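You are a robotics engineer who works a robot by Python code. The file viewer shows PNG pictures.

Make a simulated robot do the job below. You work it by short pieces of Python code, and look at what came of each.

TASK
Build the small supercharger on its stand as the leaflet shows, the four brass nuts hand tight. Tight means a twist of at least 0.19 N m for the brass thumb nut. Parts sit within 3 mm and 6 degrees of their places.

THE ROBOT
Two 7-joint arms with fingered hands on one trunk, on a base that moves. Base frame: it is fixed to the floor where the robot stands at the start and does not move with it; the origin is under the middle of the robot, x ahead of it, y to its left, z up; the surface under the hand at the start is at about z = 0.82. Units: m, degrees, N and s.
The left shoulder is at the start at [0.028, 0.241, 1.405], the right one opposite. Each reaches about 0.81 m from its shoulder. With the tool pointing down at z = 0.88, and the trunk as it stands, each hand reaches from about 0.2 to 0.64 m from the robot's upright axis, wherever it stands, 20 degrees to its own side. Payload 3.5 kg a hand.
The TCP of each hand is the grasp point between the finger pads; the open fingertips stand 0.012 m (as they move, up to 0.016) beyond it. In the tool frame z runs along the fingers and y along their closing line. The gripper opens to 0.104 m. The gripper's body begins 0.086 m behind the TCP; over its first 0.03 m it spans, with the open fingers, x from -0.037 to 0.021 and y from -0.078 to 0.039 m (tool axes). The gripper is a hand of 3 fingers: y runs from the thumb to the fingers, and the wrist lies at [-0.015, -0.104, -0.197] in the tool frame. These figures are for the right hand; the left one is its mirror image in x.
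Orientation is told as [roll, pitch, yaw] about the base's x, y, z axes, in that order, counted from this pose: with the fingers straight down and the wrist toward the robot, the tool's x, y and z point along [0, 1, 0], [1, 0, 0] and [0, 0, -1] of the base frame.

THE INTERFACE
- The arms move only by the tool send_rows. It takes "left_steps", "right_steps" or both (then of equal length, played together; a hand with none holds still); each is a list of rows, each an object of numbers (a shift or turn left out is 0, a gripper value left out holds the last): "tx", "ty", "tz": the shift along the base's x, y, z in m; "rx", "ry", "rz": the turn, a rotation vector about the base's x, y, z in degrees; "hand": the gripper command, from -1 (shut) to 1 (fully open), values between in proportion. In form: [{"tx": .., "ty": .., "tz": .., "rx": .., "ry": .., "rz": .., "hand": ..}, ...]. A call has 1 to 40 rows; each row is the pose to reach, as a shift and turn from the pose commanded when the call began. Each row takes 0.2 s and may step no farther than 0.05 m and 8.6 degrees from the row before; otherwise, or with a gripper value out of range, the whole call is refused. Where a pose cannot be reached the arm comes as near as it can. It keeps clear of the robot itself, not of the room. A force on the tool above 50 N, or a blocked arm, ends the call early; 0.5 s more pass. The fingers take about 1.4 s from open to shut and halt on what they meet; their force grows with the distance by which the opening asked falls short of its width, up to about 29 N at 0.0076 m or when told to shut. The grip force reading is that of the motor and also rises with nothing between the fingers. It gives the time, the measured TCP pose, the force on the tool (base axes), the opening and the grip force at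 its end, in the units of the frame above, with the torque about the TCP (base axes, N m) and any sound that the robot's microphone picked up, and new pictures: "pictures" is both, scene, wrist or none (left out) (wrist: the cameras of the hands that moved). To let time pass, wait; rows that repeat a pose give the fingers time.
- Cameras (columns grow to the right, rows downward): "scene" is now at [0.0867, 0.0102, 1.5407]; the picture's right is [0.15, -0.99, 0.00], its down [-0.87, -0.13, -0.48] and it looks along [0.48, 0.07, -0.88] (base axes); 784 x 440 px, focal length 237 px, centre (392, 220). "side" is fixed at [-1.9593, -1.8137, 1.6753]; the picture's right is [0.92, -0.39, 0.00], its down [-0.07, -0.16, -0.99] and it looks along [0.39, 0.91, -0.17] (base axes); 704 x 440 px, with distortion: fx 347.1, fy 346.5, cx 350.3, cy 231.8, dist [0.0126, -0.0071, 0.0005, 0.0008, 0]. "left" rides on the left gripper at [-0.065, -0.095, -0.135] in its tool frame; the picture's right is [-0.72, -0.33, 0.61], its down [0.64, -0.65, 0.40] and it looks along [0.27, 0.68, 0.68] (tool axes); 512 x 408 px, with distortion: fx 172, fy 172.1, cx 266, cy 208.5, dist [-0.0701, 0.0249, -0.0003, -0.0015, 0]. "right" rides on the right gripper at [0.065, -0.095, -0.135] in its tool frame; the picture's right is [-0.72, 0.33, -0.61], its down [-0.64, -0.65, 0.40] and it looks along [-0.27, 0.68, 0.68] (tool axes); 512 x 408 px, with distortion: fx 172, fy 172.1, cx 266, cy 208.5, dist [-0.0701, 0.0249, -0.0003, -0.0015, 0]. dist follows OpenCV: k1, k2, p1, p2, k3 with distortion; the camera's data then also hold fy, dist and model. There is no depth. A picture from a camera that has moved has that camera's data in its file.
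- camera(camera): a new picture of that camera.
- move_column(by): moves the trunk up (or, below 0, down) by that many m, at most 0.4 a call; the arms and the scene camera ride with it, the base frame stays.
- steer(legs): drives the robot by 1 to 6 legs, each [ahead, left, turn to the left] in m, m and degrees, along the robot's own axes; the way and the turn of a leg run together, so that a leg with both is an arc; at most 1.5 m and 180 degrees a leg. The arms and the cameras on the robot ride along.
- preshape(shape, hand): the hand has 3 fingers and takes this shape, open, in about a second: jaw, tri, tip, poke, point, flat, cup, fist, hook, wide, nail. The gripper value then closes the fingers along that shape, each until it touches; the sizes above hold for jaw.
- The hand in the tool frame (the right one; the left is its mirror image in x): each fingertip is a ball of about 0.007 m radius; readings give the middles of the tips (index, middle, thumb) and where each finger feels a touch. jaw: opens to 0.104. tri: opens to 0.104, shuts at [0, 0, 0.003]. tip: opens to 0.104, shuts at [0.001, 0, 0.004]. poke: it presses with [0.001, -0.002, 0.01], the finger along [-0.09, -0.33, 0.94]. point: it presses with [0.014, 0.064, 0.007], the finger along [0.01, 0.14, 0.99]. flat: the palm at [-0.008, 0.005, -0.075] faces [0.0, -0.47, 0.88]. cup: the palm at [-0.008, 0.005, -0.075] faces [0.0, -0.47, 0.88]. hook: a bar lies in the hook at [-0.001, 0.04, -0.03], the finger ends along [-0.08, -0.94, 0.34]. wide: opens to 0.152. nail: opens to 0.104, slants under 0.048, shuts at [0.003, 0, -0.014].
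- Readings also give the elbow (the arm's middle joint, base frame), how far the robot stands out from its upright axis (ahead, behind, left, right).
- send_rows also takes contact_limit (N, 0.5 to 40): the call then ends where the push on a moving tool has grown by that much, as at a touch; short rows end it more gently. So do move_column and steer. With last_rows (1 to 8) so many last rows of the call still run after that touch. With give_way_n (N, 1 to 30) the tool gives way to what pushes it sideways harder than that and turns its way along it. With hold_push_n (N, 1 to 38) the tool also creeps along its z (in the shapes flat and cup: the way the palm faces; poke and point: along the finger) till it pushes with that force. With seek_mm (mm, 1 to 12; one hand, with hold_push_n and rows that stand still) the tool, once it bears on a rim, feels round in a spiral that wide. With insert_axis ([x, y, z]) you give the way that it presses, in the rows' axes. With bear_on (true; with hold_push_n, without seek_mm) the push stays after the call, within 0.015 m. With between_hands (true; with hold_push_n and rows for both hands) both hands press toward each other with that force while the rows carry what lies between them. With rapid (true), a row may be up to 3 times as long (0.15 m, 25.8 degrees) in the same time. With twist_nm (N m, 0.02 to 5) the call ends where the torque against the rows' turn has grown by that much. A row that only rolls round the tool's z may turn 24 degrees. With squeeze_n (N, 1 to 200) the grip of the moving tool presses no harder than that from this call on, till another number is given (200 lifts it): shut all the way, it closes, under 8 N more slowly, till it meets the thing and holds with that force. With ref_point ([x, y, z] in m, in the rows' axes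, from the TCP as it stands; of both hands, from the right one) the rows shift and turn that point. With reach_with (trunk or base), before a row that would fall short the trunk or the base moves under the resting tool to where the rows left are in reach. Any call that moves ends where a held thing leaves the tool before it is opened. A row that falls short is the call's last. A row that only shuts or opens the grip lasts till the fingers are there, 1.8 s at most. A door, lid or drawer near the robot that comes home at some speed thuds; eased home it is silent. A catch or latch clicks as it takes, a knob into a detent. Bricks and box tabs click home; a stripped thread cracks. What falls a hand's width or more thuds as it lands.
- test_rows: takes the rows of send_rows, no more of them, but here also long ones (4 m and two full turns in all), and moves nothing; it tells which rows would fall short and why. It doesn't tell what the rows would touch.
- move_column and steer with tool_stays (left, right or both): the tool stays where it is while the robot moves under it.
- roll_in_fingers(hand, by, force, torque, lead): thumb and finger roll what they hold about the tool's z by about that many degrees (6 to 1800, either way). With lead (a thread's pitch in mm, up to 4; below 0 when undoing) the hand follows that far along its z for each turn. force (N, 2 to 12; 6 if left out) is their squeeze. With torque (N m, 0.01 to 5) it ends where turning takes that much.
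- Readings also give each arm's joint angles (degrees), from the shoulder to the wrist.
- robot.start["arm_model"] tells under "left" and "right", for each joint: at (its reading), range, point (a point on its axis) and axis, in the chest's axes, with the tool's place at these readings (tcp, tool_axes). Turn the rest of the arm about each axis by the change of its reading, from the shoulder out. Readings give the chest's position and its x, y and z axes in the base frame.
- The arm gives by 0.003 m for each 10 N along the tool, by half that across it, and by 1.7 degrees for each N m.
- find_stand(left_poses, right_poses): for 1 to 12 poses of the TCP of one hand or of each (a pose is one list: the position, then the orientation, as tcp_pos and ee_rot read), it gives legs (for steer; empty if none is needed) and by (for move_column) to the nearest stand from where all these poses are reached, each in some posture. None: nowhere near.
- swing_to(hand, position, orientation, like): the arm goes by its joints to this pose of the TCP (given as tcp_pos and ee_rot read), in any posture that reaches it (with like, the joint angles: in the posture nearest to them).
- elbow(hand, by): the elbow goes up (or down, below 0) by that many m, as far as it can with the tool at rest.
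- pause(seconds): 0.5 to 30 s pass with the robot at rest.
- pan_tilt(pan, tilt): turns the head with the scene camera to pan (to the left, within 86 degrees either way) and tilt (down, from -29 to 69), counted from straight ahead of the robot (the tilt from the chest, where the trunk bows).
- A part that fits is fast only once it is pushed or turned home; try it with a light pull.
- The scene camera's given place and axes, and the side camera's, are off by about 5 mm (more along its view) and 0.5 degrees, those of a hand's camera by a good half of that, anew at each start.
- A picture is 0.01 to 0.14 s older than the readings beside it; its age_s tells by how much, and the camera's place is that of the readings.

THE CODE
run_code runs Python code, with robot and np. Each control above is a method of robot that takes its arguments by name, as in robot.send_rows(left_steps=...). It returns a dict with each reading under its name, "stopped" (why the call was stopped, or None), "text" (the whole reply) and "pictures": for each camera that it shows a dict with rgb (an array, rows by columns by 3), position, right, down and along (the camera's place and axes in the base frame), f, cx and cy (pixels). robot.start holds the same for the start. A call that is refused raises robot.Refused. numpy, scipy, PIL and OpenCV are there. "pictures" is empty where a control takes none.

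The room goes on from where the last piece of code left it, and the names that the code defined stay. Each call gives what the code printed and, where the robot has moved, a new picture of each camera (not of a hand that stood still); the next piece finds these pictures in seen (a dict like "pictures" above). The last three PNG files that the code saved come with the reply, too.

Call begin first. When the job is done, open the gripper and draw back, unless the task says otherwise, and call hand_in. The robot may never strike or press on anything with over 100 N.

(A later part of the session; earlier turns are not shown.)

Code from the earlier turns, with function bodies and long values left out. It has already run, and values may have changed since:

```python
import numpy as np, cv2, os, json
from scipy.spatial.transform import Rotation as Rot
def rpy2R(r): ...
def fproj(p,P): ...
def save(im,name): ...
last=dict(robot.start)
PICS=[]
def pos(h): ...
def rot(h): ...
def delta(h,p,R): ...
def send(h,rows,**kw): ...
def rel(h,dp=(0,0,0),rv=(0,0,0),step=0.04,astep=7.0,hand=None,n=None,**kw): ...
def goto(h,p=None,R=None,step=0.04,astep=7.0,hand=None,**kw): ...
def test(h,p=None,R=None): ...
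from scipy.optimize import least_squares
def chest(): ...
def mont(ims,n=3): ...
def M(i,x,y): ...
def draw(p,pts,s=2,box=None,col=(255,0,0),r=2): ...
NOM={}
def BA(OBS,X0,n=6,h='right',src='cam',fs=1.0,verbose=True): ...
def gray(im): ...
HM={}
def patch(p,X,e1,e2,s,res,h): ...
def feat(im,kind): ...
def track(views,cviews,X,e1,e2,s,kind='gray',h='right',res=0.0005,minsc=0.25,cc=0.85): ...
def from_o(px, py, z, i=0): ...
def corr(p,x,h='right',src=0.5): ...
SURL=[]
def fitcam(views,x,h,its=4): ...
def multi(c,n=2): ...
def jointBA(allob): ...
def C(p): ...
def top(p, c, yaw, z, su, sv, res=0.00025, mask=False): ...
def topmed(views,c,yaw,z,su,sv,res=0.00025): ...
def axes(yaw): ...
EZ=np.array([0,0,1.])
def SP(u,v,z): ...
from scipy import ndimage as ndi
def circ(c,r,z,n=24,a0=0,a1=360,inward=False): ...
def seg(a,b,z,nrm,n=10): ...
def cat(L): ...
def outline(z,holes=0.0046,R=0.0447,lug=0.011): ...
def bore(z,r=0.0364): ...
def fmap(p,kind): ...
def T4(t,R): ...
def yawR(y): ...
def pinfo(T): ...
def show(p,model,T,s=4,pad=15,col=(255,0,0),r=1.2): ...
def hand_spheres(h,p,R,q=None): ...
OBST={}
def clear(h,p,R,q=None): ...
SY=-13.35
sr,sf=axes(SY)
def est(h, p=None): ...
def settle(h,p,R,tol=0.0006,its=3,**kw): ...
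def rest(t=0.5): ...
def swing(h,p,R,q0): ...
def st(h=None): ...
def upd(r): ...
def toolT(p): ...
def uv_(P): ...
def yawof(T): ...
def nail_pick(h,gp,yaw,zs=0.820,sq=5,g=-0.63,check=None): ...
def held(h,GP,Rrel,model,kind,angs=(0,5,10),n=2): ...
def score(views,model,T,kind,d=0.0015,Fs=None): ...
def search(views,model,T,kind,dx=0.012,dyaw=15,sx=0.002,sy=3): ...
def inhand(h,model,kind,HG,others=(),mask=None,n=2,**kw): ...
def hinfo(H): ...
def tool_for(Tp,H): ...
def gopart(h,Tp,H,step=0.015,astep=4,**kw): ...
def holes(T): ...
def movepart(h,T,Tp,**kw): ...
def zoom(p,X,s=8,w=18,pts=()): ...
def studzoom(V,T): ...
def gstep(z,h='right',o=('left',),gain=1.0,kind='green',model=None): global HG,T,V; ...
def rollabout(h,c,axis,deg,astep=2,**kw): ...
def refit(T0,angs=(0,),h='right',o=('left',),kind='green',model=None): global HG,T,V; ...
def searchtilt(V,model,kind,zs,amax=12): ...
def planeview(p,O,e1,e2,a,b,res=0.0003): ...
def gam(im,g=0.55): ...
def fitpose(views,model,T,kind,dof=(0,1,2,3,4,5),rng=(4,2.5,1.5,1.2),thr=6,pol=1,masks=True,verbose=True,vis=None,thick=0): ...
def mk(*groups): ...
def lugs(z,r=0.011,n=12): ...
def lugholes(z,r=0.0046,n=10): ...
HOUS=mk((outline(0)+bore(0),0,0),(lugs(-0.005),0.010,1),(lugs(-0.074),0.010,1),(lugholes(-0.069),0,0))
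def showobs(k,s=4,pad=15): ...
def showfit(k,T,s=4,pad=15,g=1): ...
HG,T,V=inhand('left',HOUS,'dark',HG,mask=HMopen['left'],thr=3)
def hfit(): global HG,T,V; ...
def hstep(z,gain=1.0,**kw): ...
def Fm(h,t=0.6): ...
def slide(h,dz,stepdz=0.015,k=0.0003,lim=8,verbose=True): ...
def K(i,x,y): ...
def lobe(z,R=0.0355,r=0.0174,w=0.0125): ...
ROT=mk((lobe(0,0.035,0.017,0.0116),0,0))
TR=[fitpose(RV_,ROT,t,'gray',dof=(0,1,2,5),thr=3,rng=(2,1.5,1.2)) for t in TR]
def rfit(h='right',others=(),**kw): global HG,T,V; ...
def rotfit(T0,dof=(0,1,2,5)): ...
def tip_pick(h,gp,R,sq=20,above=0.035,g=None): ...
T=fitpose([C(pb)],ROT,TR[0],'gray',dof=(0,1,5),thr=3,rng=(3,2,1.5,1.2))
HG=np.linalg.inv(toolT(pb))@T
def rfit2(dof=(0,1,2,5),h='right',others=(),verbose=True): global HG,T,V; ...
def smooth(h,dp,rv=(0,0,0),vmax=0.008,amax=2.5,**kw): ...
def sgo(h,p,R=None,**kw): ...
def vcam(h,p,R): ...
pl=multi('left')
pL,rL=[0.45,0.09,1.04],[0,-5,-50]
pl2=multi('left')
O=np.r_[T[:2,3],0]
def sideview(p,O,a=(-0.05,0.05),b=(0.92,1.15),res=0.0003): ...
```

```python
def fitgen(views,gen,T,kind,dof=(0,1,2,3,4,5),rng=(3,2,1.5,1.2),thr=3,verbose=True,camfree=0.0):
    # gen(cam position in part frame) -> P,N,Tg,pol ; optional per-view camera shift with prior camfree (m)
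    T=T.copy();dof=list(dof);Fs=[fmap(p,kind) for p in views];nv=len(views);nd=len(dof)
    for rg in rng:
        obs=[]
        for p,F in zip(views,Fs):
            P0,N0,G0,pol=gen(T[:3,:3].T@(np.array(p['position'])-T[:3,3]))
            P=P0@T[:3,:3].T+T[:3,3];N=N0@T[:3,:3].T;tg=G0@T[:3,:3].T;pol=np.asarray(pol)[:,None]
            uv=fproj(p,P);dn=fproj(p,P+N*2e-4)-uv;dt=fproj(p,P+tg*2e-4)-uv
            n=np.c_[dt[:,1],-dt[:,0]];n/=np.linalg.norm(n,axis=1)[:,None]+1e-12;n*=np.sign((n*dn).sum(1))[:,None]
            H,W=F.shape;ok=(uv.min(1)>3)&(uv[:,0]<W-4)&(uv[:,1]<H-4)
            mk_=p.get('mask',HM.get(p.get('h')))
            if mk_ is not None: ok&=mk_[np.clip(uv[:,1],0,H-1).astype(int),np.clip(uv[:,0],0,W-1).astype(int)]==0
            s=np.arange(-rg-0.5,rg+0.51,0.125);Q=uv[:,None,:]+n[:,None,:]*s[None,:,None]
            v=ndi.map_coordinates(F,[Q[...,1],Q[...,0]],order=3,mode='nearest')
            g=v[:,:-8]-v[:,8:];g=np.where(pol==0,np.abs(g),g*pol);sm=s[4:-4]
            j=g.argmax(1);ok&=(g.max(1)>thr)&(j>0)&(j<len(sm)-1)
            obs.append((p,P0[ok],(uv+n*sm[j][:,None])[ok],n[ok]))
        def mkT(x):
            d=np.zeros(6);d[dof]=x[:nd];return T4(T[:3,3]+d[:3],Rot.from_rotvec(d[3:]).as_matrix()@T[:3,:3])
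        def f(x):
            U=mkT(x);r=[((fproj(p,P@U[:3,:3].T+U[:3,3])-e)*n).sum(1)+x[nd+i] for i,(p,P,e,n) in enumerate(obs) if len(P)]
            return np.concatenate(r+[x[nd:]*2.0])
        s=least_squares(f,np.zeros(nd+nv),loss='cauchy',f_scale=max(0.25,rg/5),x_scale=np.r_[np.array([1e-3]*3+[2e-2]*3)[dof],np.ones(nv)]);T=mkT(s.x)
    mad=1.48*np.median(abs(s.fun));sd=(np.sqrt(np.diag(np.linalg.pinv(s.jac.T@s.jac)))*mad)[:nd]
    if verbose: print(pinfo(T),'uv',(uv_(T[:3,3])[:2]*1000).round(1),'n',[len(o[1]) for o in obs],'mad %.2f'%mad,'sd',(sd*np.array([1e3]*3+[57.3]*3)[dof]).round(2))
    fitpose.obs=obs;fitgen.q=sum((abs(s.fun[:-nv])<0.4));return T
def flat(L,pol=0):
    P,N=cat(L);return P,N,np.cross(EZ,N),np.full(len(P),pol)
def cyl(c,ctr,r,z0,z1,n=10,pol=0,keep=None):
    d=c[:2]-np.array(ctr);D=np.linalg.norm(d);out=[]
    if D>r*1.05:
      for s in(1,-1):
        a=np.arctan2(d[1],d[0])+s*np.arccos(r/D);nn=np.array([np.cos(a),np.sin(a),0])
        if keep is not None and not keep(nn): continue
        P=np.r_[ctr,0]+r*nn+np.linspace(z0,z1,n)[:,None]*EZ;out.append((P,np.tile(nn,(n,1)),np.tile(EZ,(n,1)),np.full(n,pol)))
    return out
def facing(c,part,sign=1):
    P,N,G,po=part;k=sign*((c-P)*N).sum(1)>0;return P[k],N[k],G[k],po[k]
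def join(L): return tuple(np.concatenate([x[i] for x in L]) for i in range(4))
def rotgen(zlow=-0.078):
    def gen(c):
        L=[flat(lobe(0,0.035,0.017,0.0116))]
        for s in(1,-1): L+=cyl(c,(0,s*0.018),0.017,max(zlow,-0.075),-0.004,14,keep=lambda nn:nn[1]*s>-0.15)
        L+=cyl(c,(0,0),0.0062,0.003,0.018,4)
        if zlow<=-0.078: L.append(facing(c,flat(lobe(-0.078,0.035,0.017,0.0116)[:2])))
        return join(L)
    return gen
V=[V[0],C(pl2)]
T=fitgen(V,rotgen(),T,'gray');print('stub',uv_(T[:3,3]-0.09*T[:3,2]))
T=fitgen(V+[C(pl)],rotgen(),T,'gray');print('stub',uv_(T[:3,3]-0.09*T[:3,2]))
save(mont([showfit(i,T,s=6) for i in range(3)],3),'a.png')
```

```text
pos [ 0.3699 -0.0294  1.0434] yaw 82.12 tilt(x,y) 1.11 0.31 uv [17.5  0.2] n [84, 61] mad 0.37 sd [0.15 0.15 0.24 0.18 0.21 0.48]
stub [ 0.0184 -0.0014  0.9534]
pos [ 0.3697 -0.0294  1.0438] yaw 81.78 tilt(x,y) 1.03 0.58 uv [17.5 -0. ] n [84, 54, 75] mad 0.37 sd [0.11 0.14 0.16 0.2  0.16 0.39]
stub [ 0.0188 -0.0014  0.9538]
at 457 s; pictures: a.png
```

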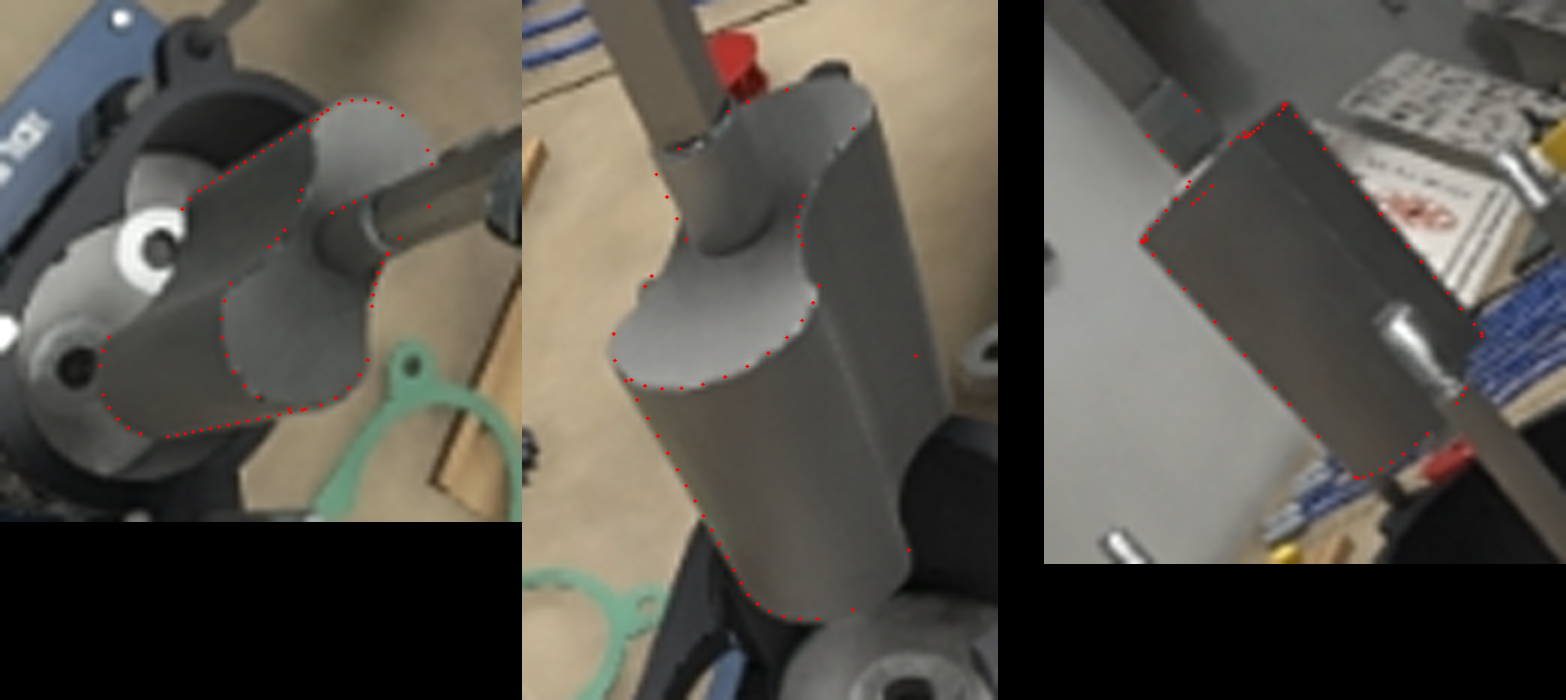

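```python
def rfull(h='right',o='left',zlow=-0.078,dof=(0,1,2,3,4,5)):
    global HG,T,V
    p=multi(h);V=[C(p),C(multi(o))];Tt=toolT(p);T0=Tt@HG;c=[]
    zl=max(-0.078,0.931-T0[2,3]-0.01)
    for a in (0,-7,7):
        U=T0.copy();U[:3,:3]=U[:3,:3]@Rot.from_euler('z',a,degrees=True).as_matrix()
        U=fitgen(V,rotgen(zl),U,'gray',verbose=False,dof=dof);c.append((fitgen.q,U))
    T=fitgen(V,rotgen(zl),max(c,key=lambda x:x[0])[1],'gray',rng=(1.5,1.2),dof=dof);HG=np.linalg.inv(Tt)@T
    print('  ',hinfo(HG),'stub',(uv_(T[:3,3]-0.09*T[:3,2])*1000).round(1),'F',last[h+'_wrist_force'],last.get(h+'_touch'))
def rmove(u,ztop,yaw,h='right',gain=1.0,**kw):
    s=T[:3,3]-0.09*T[:3,2];d=(SP(u,0,0)-s)*gain;d[2]=ztop-T[2,3]
    return smooth(h,d,(0,0,gain*(yaw-yawof(T))),**kw)
HG=np.linalg.inv(toolT(V[0]|{'position':PICS[-3]['position']}) if False else T4(pos('right'),rot('right')))@T
rmove(0.019,1.02,SY+90,vmax=0.005);rfull()
rmove(0.019,0.985,SY+90,vmax=0.005,contact_limit=4);rfull()
assert not last['stopped']
rmove(0.021,0.950,SY+90,vmax=0.005,contact_limit=4);rfull(dof=(0,1,2,5))
save(mont([showfit(i,T,s=6,pad=30) for i in range(2)],2),'a.png')
```

```text
pos [ 0.3673 -0.03    1.0187] yaw 72.05 tilt(x,y) 0.22 -0.14 uv [18.6 -2.1] n [83, 78] mad 0.32 sd [0.11 0.13 0.18 0.17 0.16 0.31]
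   inhand t [ 2.5 -2.9 81.7] rot [ 0.19  0.23 -0.02] stub [ 18.5  -2.5 928.7] F [-1.1, 1.0, -5.5] [[0.0033, 0.0048, 0.0033], None, [0.0019, -0.0042, 0.0033]]
pos [ 0.3713 -0.0326  0.9858] yaw 77.30 tilt(x,y) 0.09 1.11 uv [20.3  2.3] n [69, 63] mad 0.42 sd [0.16 0.24 0.39 0.43 0.27 0.55]
   inhand t [ 2.1 -2.8 81.8] rot [ 1.25 -0.21 -0.98] stub [ 22.    2.6 895.8] F [-0.6, 0.3, -4.8] [[0.0027, 0.0046, 0.0045], None, [0.0024, -0.0055, 0.0028]]
pos [ 0.37   -0.0303  0.9526] yaw 73.48 tilt(x,y) 0.26 1.13 uv [18.3  0.6] n [64, 69] mad 0.39 sd [0.1  0.16 0.37 0.47]
   inhand t [ 2.2 -1.5 80.4] rot [ 1.27 -0.04  2.4 ] stub [ 20.1   0.6 862.6] F [-0.5, 0.2, -4.6] [[0.003, 0.0052, 0.0037], None, [0.002, -0.0052, 0.0021]]
at 463 s; pictures: scene, right, side, a.png
```

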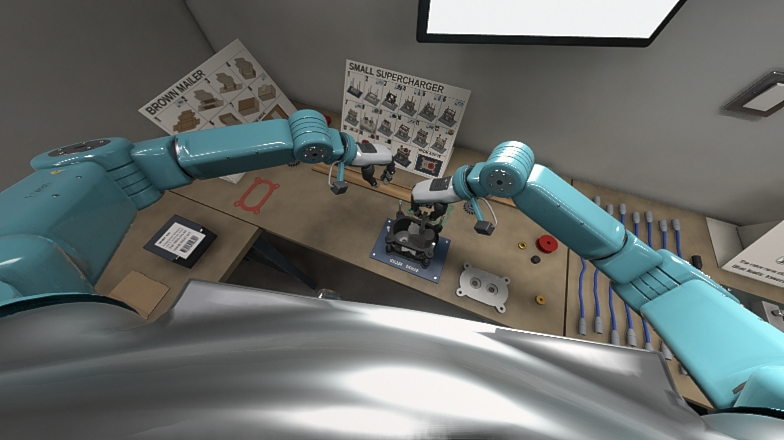

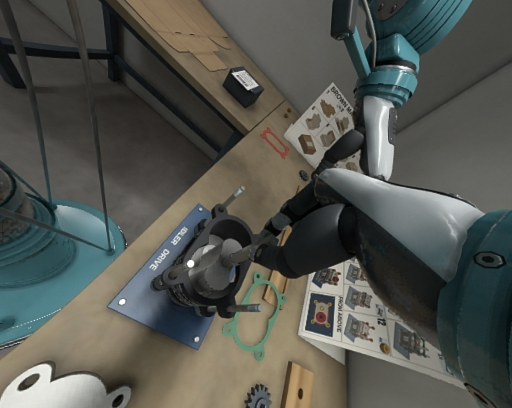

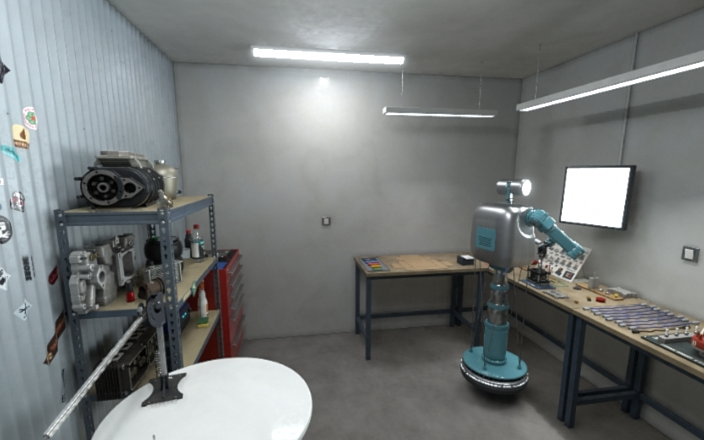

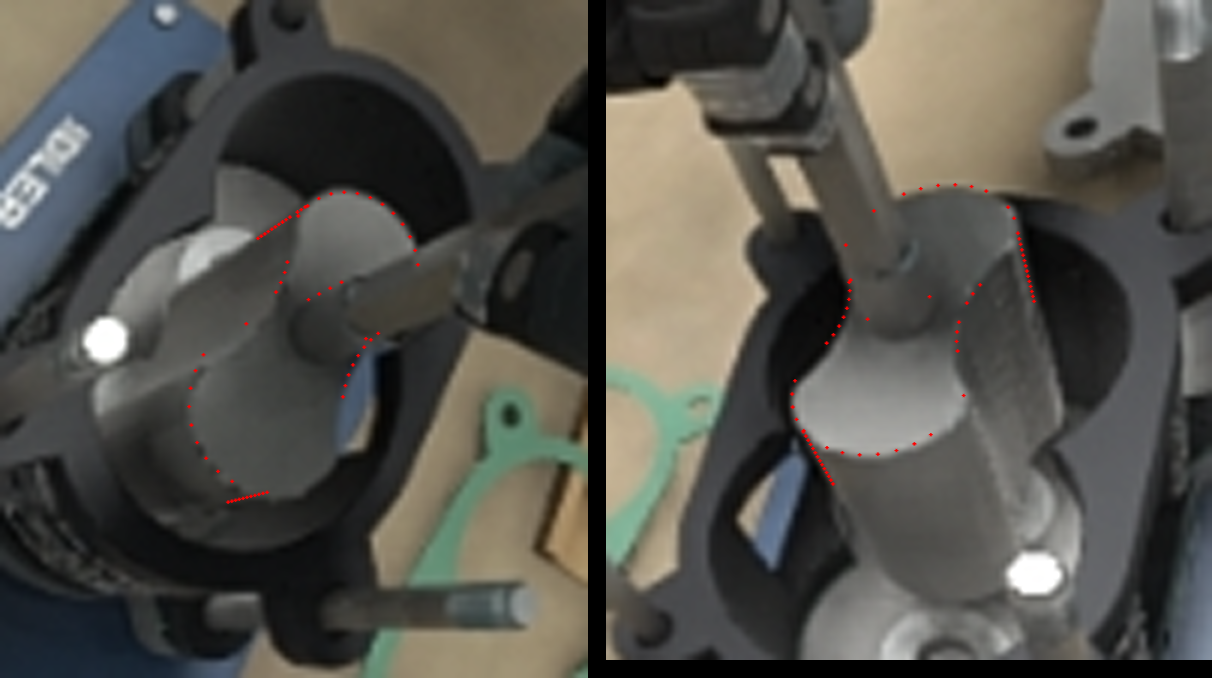

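```python
def rfull(h='right',o='left',dof=(0,1,2,3,4,5)):
    global HG,T,V
    p=multi(h);V=[C(p),C(multi(o))];Tt=toolT(p);T0=Tt@HG;c=[]
    for a in (0,-7,7):
        U=T0.copy();U[:3,:3]=U[:3,:3]@Rot.from_euler('z',a,degrees=True).as_matrix()
        U=fitgen(V,rotgen(),U,'gray',verbose=False,dof=dof);c.append((fitgen.q,U))
    T=fitgen(V,rotgen(),max(c,key=lambda x:x[0])[1],'gray',rng=(1.5,1.2),dof=dof);HG=np.linalg.inv(Tt)@T
    print('  ',hinfo(HG),'stub',(uv_(T[:3,3]-0.09*T[:3,2])*1000).round(1),'F',last[h+'_wrist_force'],last.get(h+'_touch'))
rfull();rmove(0.0238,0.947,SY+90,vmax=0.003,contact_limit=4);rfull()
rmove(0.0238,0.926,SY+90,gain=0.6,vmax=0.002,contact_limit=4);print(Fm('right'));rfull()
save(mont([showfit(i,T,s=6,pad=30) for i in range(2)],2),'a.png')
```

```text
pos [ 0.3703 -0.0297  0.9522] yaw 72.44 tilt(x,y) 1.22 0.94 uv [17.7  0.7] n [73, 79] mad 0.46 sd [0.22 0.23 0.36 0.34 0.32 0.64]
   inhand t [ 2.1 -1.  80.7] rot [1.35 0.93 3.46] stub [ 19.6  -0.9 862.3] F [-0.5, 0.2, -4.6] [[0.003, 0.0052, 0.0037], None, [0.002, -0.0052, 0.0021]]
pos [ 0.3695 -0.0327  0.9466] yaw 76.76 tilt(x,y) 1.85 0.24 uv [20.8  0.6] n [69, 79] mad 0.38 sd [0.14 0.19 0.28 0.27 0.21 0.46]
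   inhand t [ 2.8 -0.9 80.9] rot [0.79 1.72 3.46] stub [ 21.9  -2.1 856.7] F [-0.1, 0.7, -4.9] [[0.0035, 0.0046, 0.0035], None, [0.0018, -0.0052, 0.0033]]
>> stopped in row 12 (right hand): the force on the tool changed by as much as was asked; the commanded pose now lies on the row's line, as far along as the tool got
STOPPED: stopped in row 12 (right hand): the force on the tool changed by as much as was asked; the commanded pose now lies on the row's line, as far along as the tool got
[-0.21 -0.05 -3.41]
pos [ 0.3697 -0.0347  0.9328] yaw 75.39 tilt(x,y) 1.13 1.56 uv [22.7  1.2] n [67, 74] mad 0.43 sd [0.2  0.27 0.41 0.34 0.27 0.55]
   inhand t [ 3.8 -0.6 79.8] rot [2.   0.81 4.77] stub [ 25.5   0.  842.9] F [0.6, -0.2, -3.3] [[0.0028, 0.0044, 0.0046], None, [0.0022, -0.0052, 0.0037]]
at 468 s; pictures: scene, right, side, a.png
```

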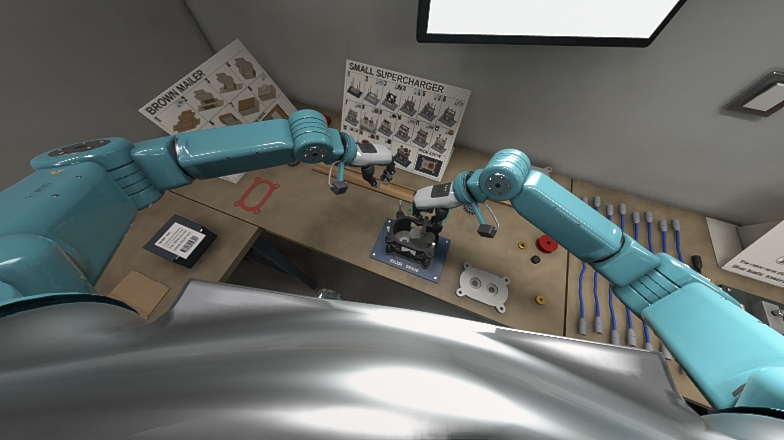

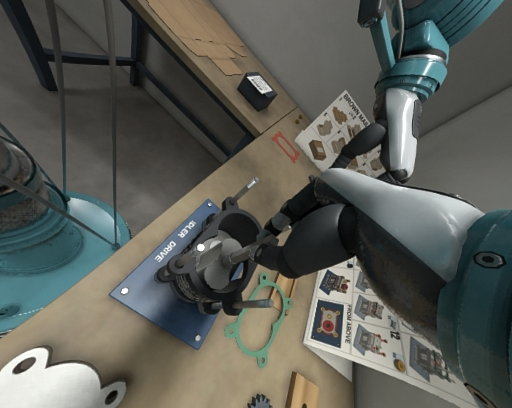

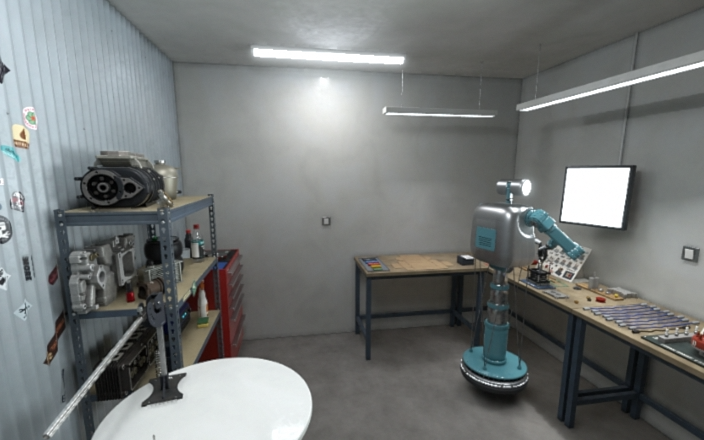

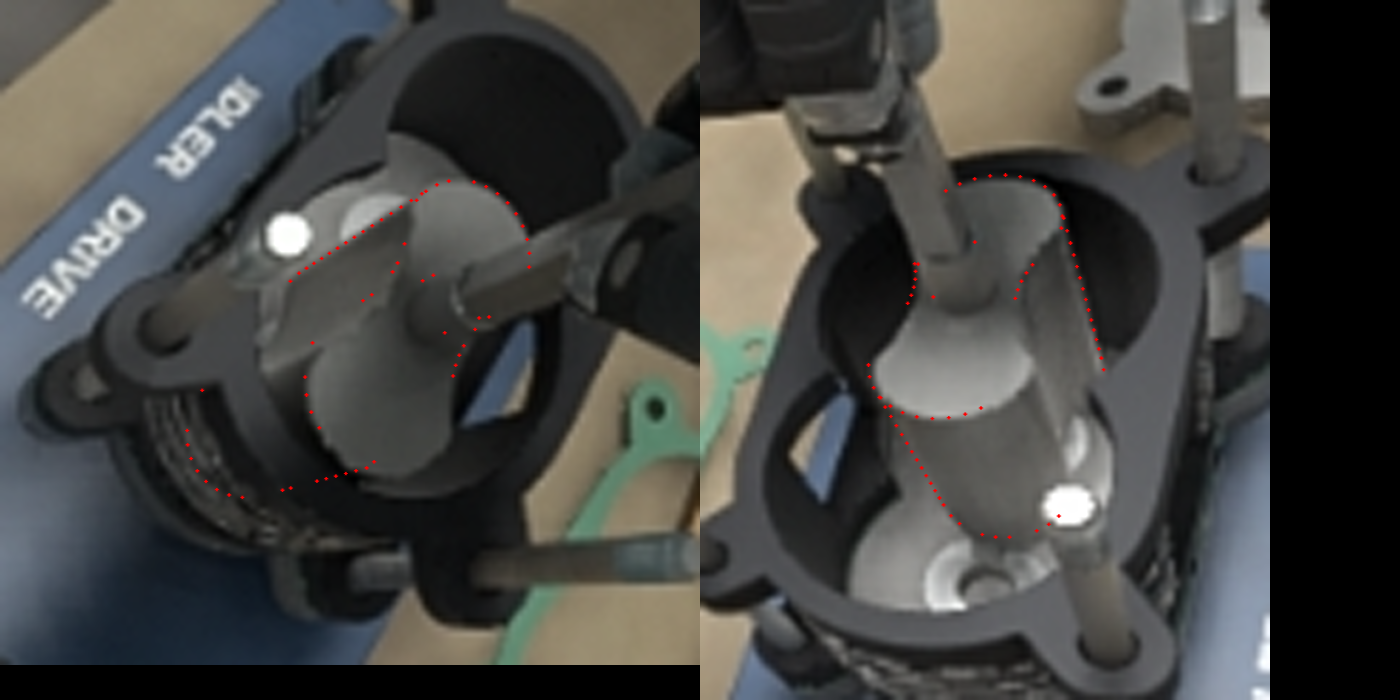

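```python
rel('right',0.0012*sr-0.0012*sf,(0,0,1),n=2);print(Fm('right'),pos('right'))
for i in range(5):
    rel('right',(0,0,-0.0015),n=2);F=Fm('right');print(F,pos('right'))
    if F[2]>1.5:break
rfull()
```

```text
[-0.46 -0.02 -3.09] [ 0.3716 -0.0351  1.0124]
[-0.19  0.53 -1.38] [ 0.3719 -0.0364  1.0129]
[0.07 0.08 1.74] [ 0.3717 -0.0363  1.0125]
pos [ 0.3685 -0.0355  0.9327] yaw 77.73 tilt(x,y) 0.37 0.43 uv [23.7  0.3] n [66, 84] mad 0.46 sd [0.17 0.3  0.51 0.4  0.24 0.52]
   inhand t [ 3.1 -0.3 79.4] rot [0.72 0.41 3.28] stub [ 24.5  -0.2 842.7] F [0.6, 0.2, 1.6] [[0.0028, 0.0054, 0.004], None, [0.0022, -0.0049, 0.0027]]
at 471 s; pictures: scene, side
```

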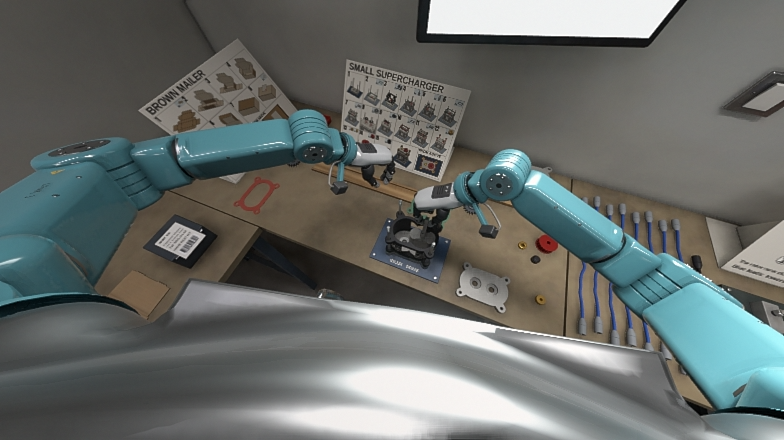

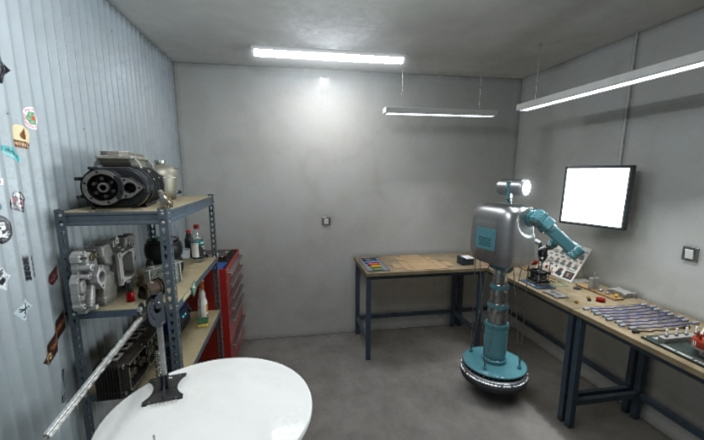

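```python
send('right',[{'hand':-0.5}]*2);rel('right',(0,0,0.04),step=0.01,contact_limit=5)
V=[C(multi('right')),C(multi('left'))]
def rstatic(V,T0,angs=(0,-8,8,-16,16),dof=(0,1,2,5)):
    c=[]
    for a in angs:
        U=T0.copy();U[:3,:3]=U[:3,:3]@Rot.from_euler('z',a,degrees=True).as_matrix()
        U=fitgen(V,lambda c:flat(lobe(0,0.035,0.017,0.0116)),U,'gray',verbose=False,dof=dof);c.append((fitgen.q,U))
    return fitgen(V,lambda c:flat(lobe(0,0.035,0.017,0.0116)),max(c,key=lambda x:x[0])[1],'gray',rng=(1.5,1.2),dof=dof)
TD=rstatic(V,T4(SP(0.024,0,0.9315),yawR(SY+90)))
a=mont([showfit(i,TD,s=6,pad=30) for i in range(2)],2)
TH=fitpose(V,HOUS,T4(SP(0,0,0.931),yawR(SY)),'dark',thr=3,dof=(0,1,2,5))
save(a,'a.png')
```

```text
pos [ 0.3684 -0.036   0.9308] yaw 80.37 tilt(x,y) 0.00 0.00 uv [24.3  0.3] n [39, 41] mad 0.54 sd [0.3  0.29 0.6  1.38]
pos [ 0.3741 -0.0127  0.93  ] yaw -13.15 tilt(x,y) 0.00 0.00 uv [0.3 0.4] n [246, 272] mad 0.45 sd [0.09 0.09 0.18 0.09]
at 476 s; pictures: scene, right, side, a.png
```

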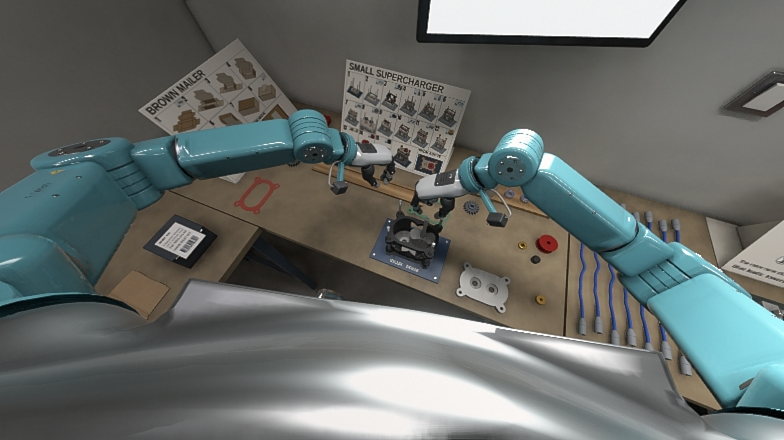

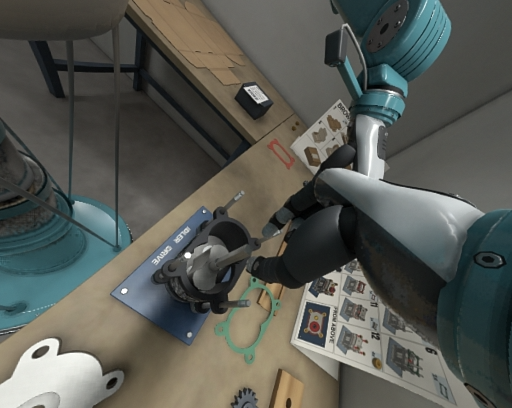

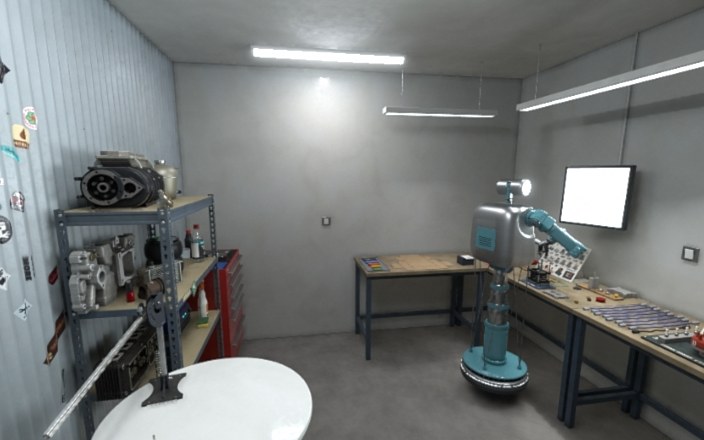

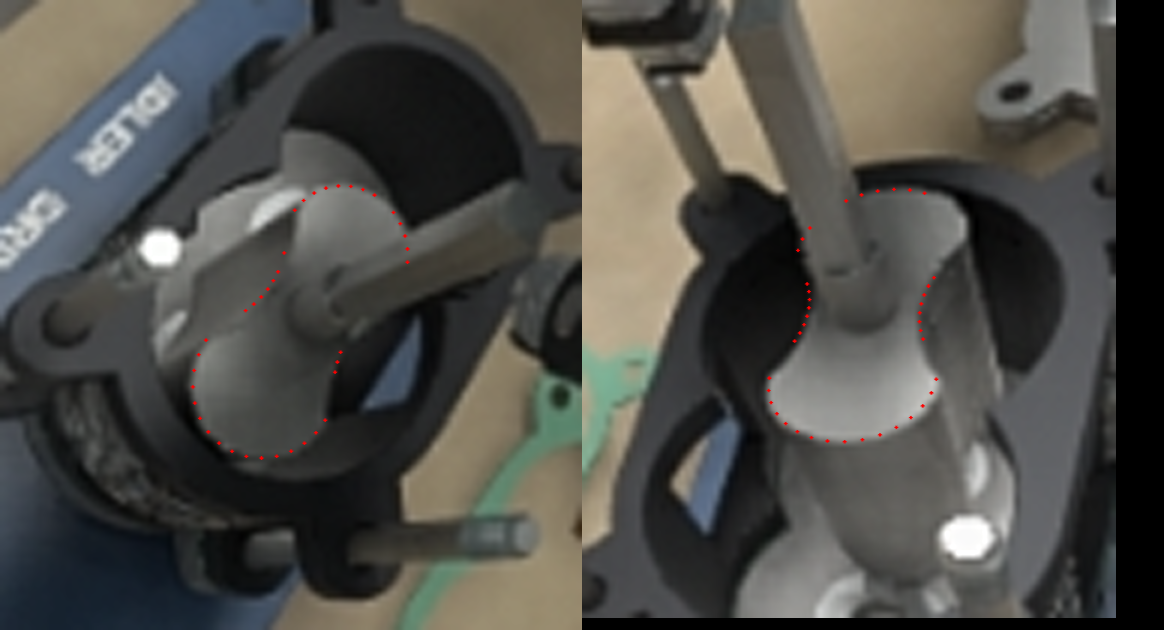

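```python
rel('right',(0,0,0.03),step=0.015);goto('right',[0.48,-0.22,1.09],[0,0,20]);goto('right',np.r_[TR[1][:2,3],1.02]+[-0.0,0,0],[0,0,SY])
pa=multi('right');TR[1]=rstatic([C(pa)],TR[1],angs=(0,),dof=(0,1,5));
gp=np.r_[0.6272,-0.2627,0.950];Rg=rpy2R([0,0,SY])
OBST['drive']=np.array([SP(0.024,0,z) for z in np.arange(0.93,1.027,0.005)])
pa=tip_pick('right',gp,Rg,sq=14,above=0.03,g=-0.45)
rel('right',(0,0,0.006),step=0.002);print(Fm('right',1));st('right');print(last['right_fingertips'])
HG=np.linalg.inv(T4(gp,Rg))@T4(np.r_[gp[:2],0.9162],yawR(SY));HG[2,3]+=0.001
rfit2((0,1,5))
save(mont([draw(C(p),[],5,(170,180,320,330)) for p in(pa,V[0])],2),'a.png')
```

```text
goto err [ 0.0018 -0.0028  0.0005] [-0.1 -0.1 -0.1]
goto err [-0.0009  0.0016  0.0026] [-0.4 -0.1 -0. ]
pos [ 0.6276 -0.2628  0.9161] yaw -14.54 tilt(x,y) 0.00 0.00 uv [185.1 304.9] n [44] mad 0.33 sd [0.18 0.21 0.86]
settle [-0.0004 -0.0007  0.0002]
right [0.6258, -0.264, 0.9491] [-0.2, -0.3, -13.1] F [0.3, -0.1, 0.2] Fm [0.42, -0.08, -0.27] M [-0.01, -0.03, -0.01] w 0.0045 g 13.9 touch [[0.0007, 0.0028, 0.0037], None, [-0.0003, -0.0068, 0.0022]] q [48, 20, -43, 56, 18, -56, 40] stop None
[[0.0009, 0.0072, 0.0047], [-0.0078, -0.0039, -0.0533], [-0.0004, -0.0122, 0.0024]]
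[ 0.32  0.39 -5.34]
right [0.6266, -0.2646, 0.9542] [-0.1, -0.2, -13.1] F [0.5, 0.6, -5.3] Fm [0.32, 0.39, -5.34] M [0.03, -0.06, 0.01] w 0.003 g 14.0 touch [[0.0, 0.0018, 0.004], None, [-0.0055, -0.0089, 0.0015]] q [47, 21, -42, 57, 19, -57, 40] stop None
[[0.0022, 0.0043, 0.0042], [-0.0079, -0.0022, -0.0577], [-0.0078, -0.0124, 0.0022]]
pos [ 0.624  -0.2658  0.9198] yaw 16.83 tilt(x,y) -0.16 0.07 uv [188.8 302.1] n [28] mad 0.16 sd [0.06 0.1  0.36]
inhand t [-1.4 -2.9 34.8] rot [ -0.03   0.05 -29.98] [[0.0, 0.0018, 0.004], None, [-0.0055, -0.0089, 0.0015]] 14.0
at 490 s; pictures: scene, right, side, a.png
```

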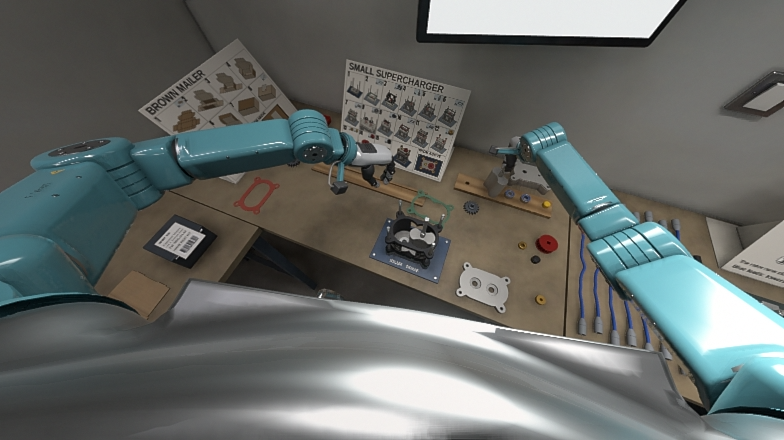

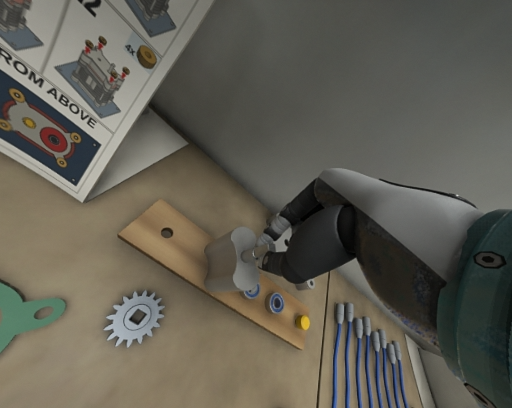

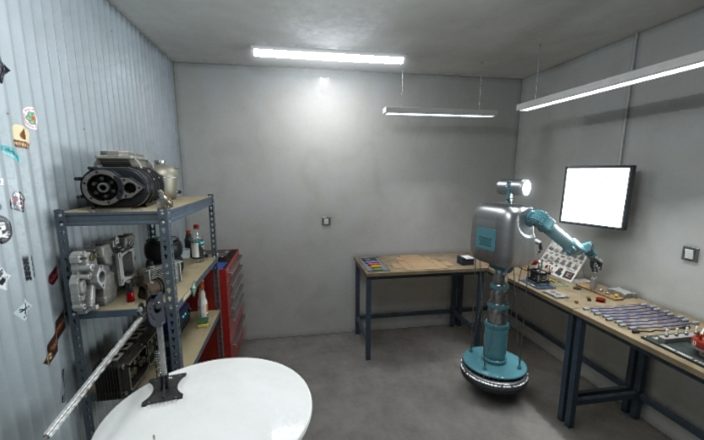

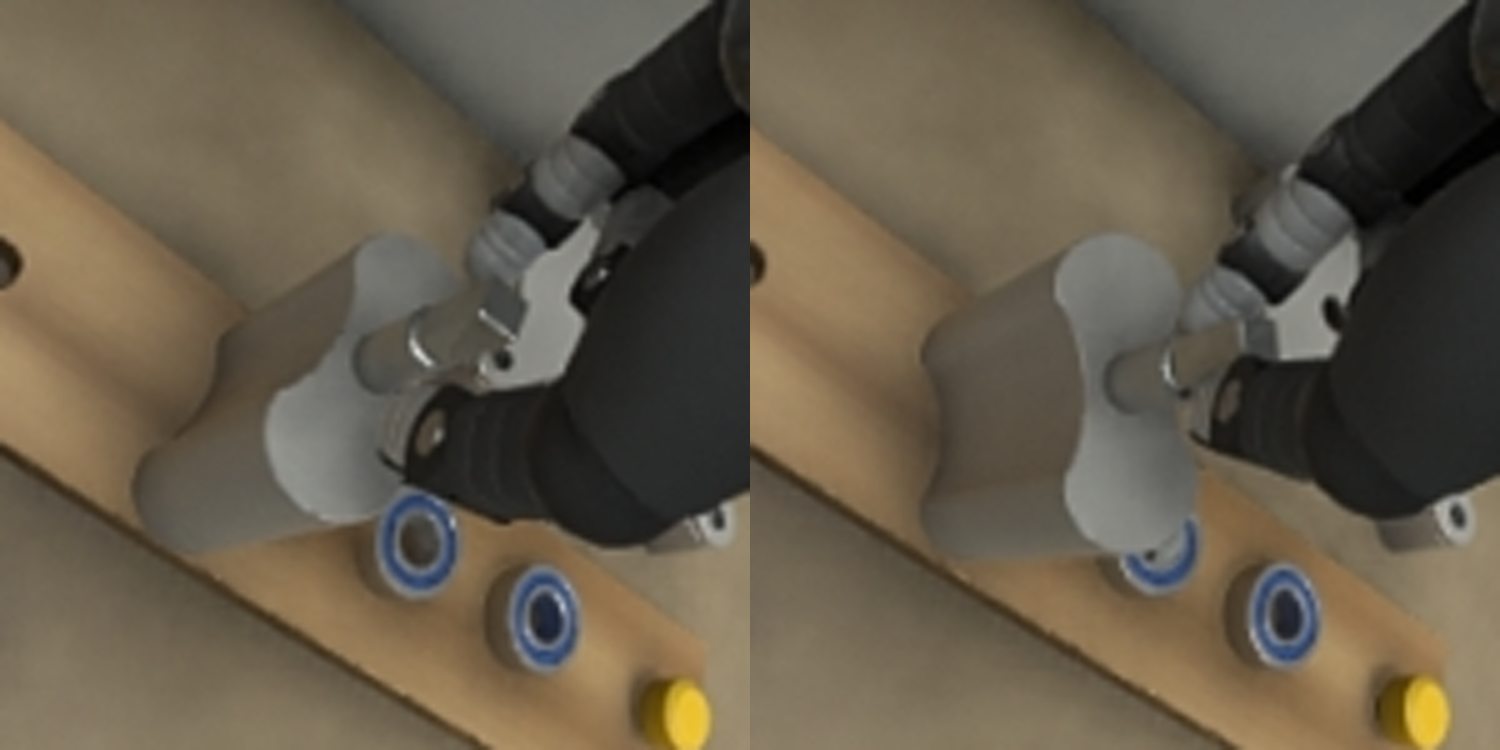

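```python
for i in range(2):
    rest(1.5);print(last['right_fingertips'],last.get('right_touch'))
rel('right',(0,0,0.001));print(last['right_fingertips'],last.get('right_touch'))
rel('right',(0,0,-0.001));print(last['right_fingertips'],last.get('right_touch'))
rfit2((0,1,5))
```

```text
[[0.0016, 0.002, 0.0032], [-0.0079, -0.0022, -0.0577], [-0.012, -0.0115, 0.0011]] [[-0.0014, -0.0003, 0.0035], None, [-0.0077, -0.0084, -0.0013]]
[[0.0016, 0.002, 0.0032], [-0.0079, -0.0022, -0.0577], [-0.012, -0.0115, 0.0011]] [[-0.0013, -0.0001, 0.003], None, [-0.0075, -0.0079, -0.0015]]
[[0.0016, 0.002, 0.0032], [-0.0079, -0.0022, -0.0577], [-0.012, -0.0115, 0.0011]] [[-0.0015, 0.0, 0.003], None, [-0.0087, -0.0075, -0.0009]]
[[0.0016, 0.002, 0.0032], [-0.0079, -0.0022, -0.0577], [-0.012, -0.0115, 0.0011]] [[-0.0016, 0.0003, 0.003], None, [-0.0074, -0.0071, -0.0008]]
pos [ 0.6231 -0.2653  0.9211] yaw 34.74 tilt(x,y) -0.25 0.03 uv [188.5 301.1] n [30] mad 0.26 sd [0.13 0.18 0.64]
inhand t [-2.9 -3.  34.8] rot [ -0.05   0.07 -47.86] [[-0.0016, 0.0003, 0.003], None, [-0.0074, -0.0071, -0.0008]] 14.0
at 494 s; pictures: scene, side
```

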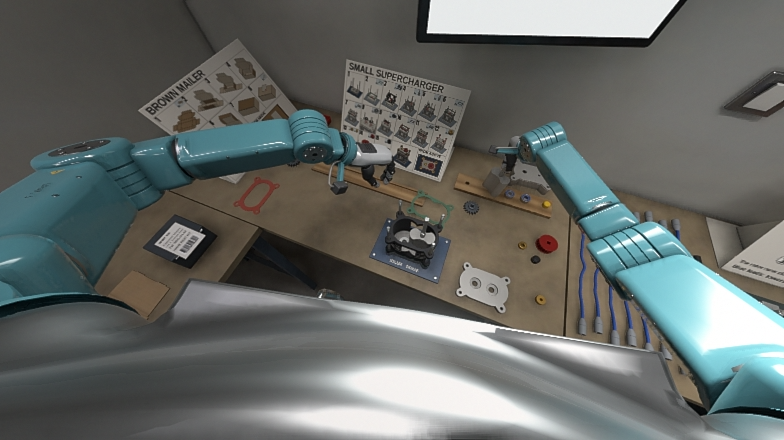

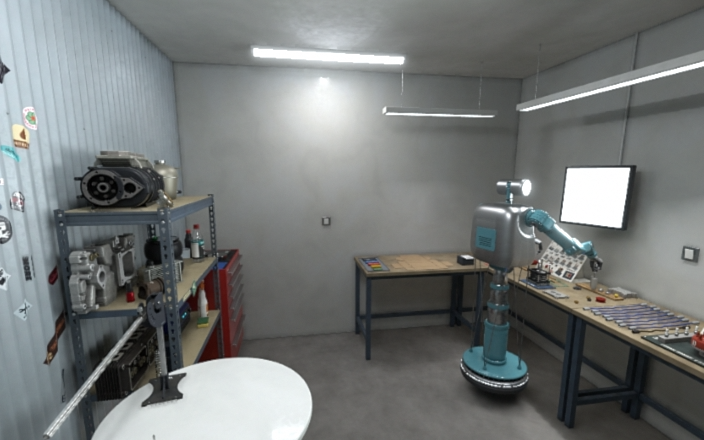

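```python
c=np.r_[0.6272,-0.2627,pos('right')[2]]
print(test('right',None,[0,0,-43]))
smooth('right',(0,0,0),(0,0,-30),ref_point=[float(a) for a in c-pos('right')]);st('right')
for i in range(8):
    rel('right',(0,0,-0.002),step=0.001);F=Fm('right')
    if F[2]>-1:break
print(F,pos('right'))
send('right',[{'hand':-0.45}]*2);st('right');rel('right',(0,0,0.045),step=0.01,contact_limit=4)
goto('right',[0.62,-0.275,1.0],[0,0,-10])
pa=multi('right');TR[1]=rstatic([C(pa)],T4(TR[1][:3,3],yawR(0)),angs=(-24,-16,-8,0,8,16),dof=(0,1,5))
save(showfit(0,TR[1],s=6,pad=40),'a.png')
```

```text
every row is in reach
right fingertips at the last pose, as now bent (base frame): [[0.629, -0.263, 0.954], [0.619, -0.268, 1.015], [0.61, -0.265, 0.956]]
right [0.6262, -0.2637, 0.9558] [-0.2, -0.2, -43.1] F [0.2, -0.6, -4.6] Fm None M [0.01, -0.13, 0.01] w 0.0 g 14.3 touch [[-0.0009, -0.0016, 0.0042], None, [-0.0083, -0.0086, -0.0013]] q [52, 11, -42, 47, 2, -70, 71] stop None
[2.97 0.31 2.74] [ 0.6268 -0.262   0.9529]
right [0.6273, -0.2622, 0.953] [-0.2, -0.3, -43.1] F [0.5, -0.5, 0.4] Fm [0.81, 0.16, -0.02] M [-0.01, -0.01, 0.03] w 0.0293 g 0.1 touch None q [52, 10, -42, 45, 2, -69, 71] stop None
pos [ 0.6278 -0.2628  0.9161] yaw 25.23 tilt(x,y) 0.00 0.00 uv [185.1 305. ] n [45] mad 0.38 sd [0.19 0.21 0.75]
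at 508 s; pictures: scene, right, side, a.png
```

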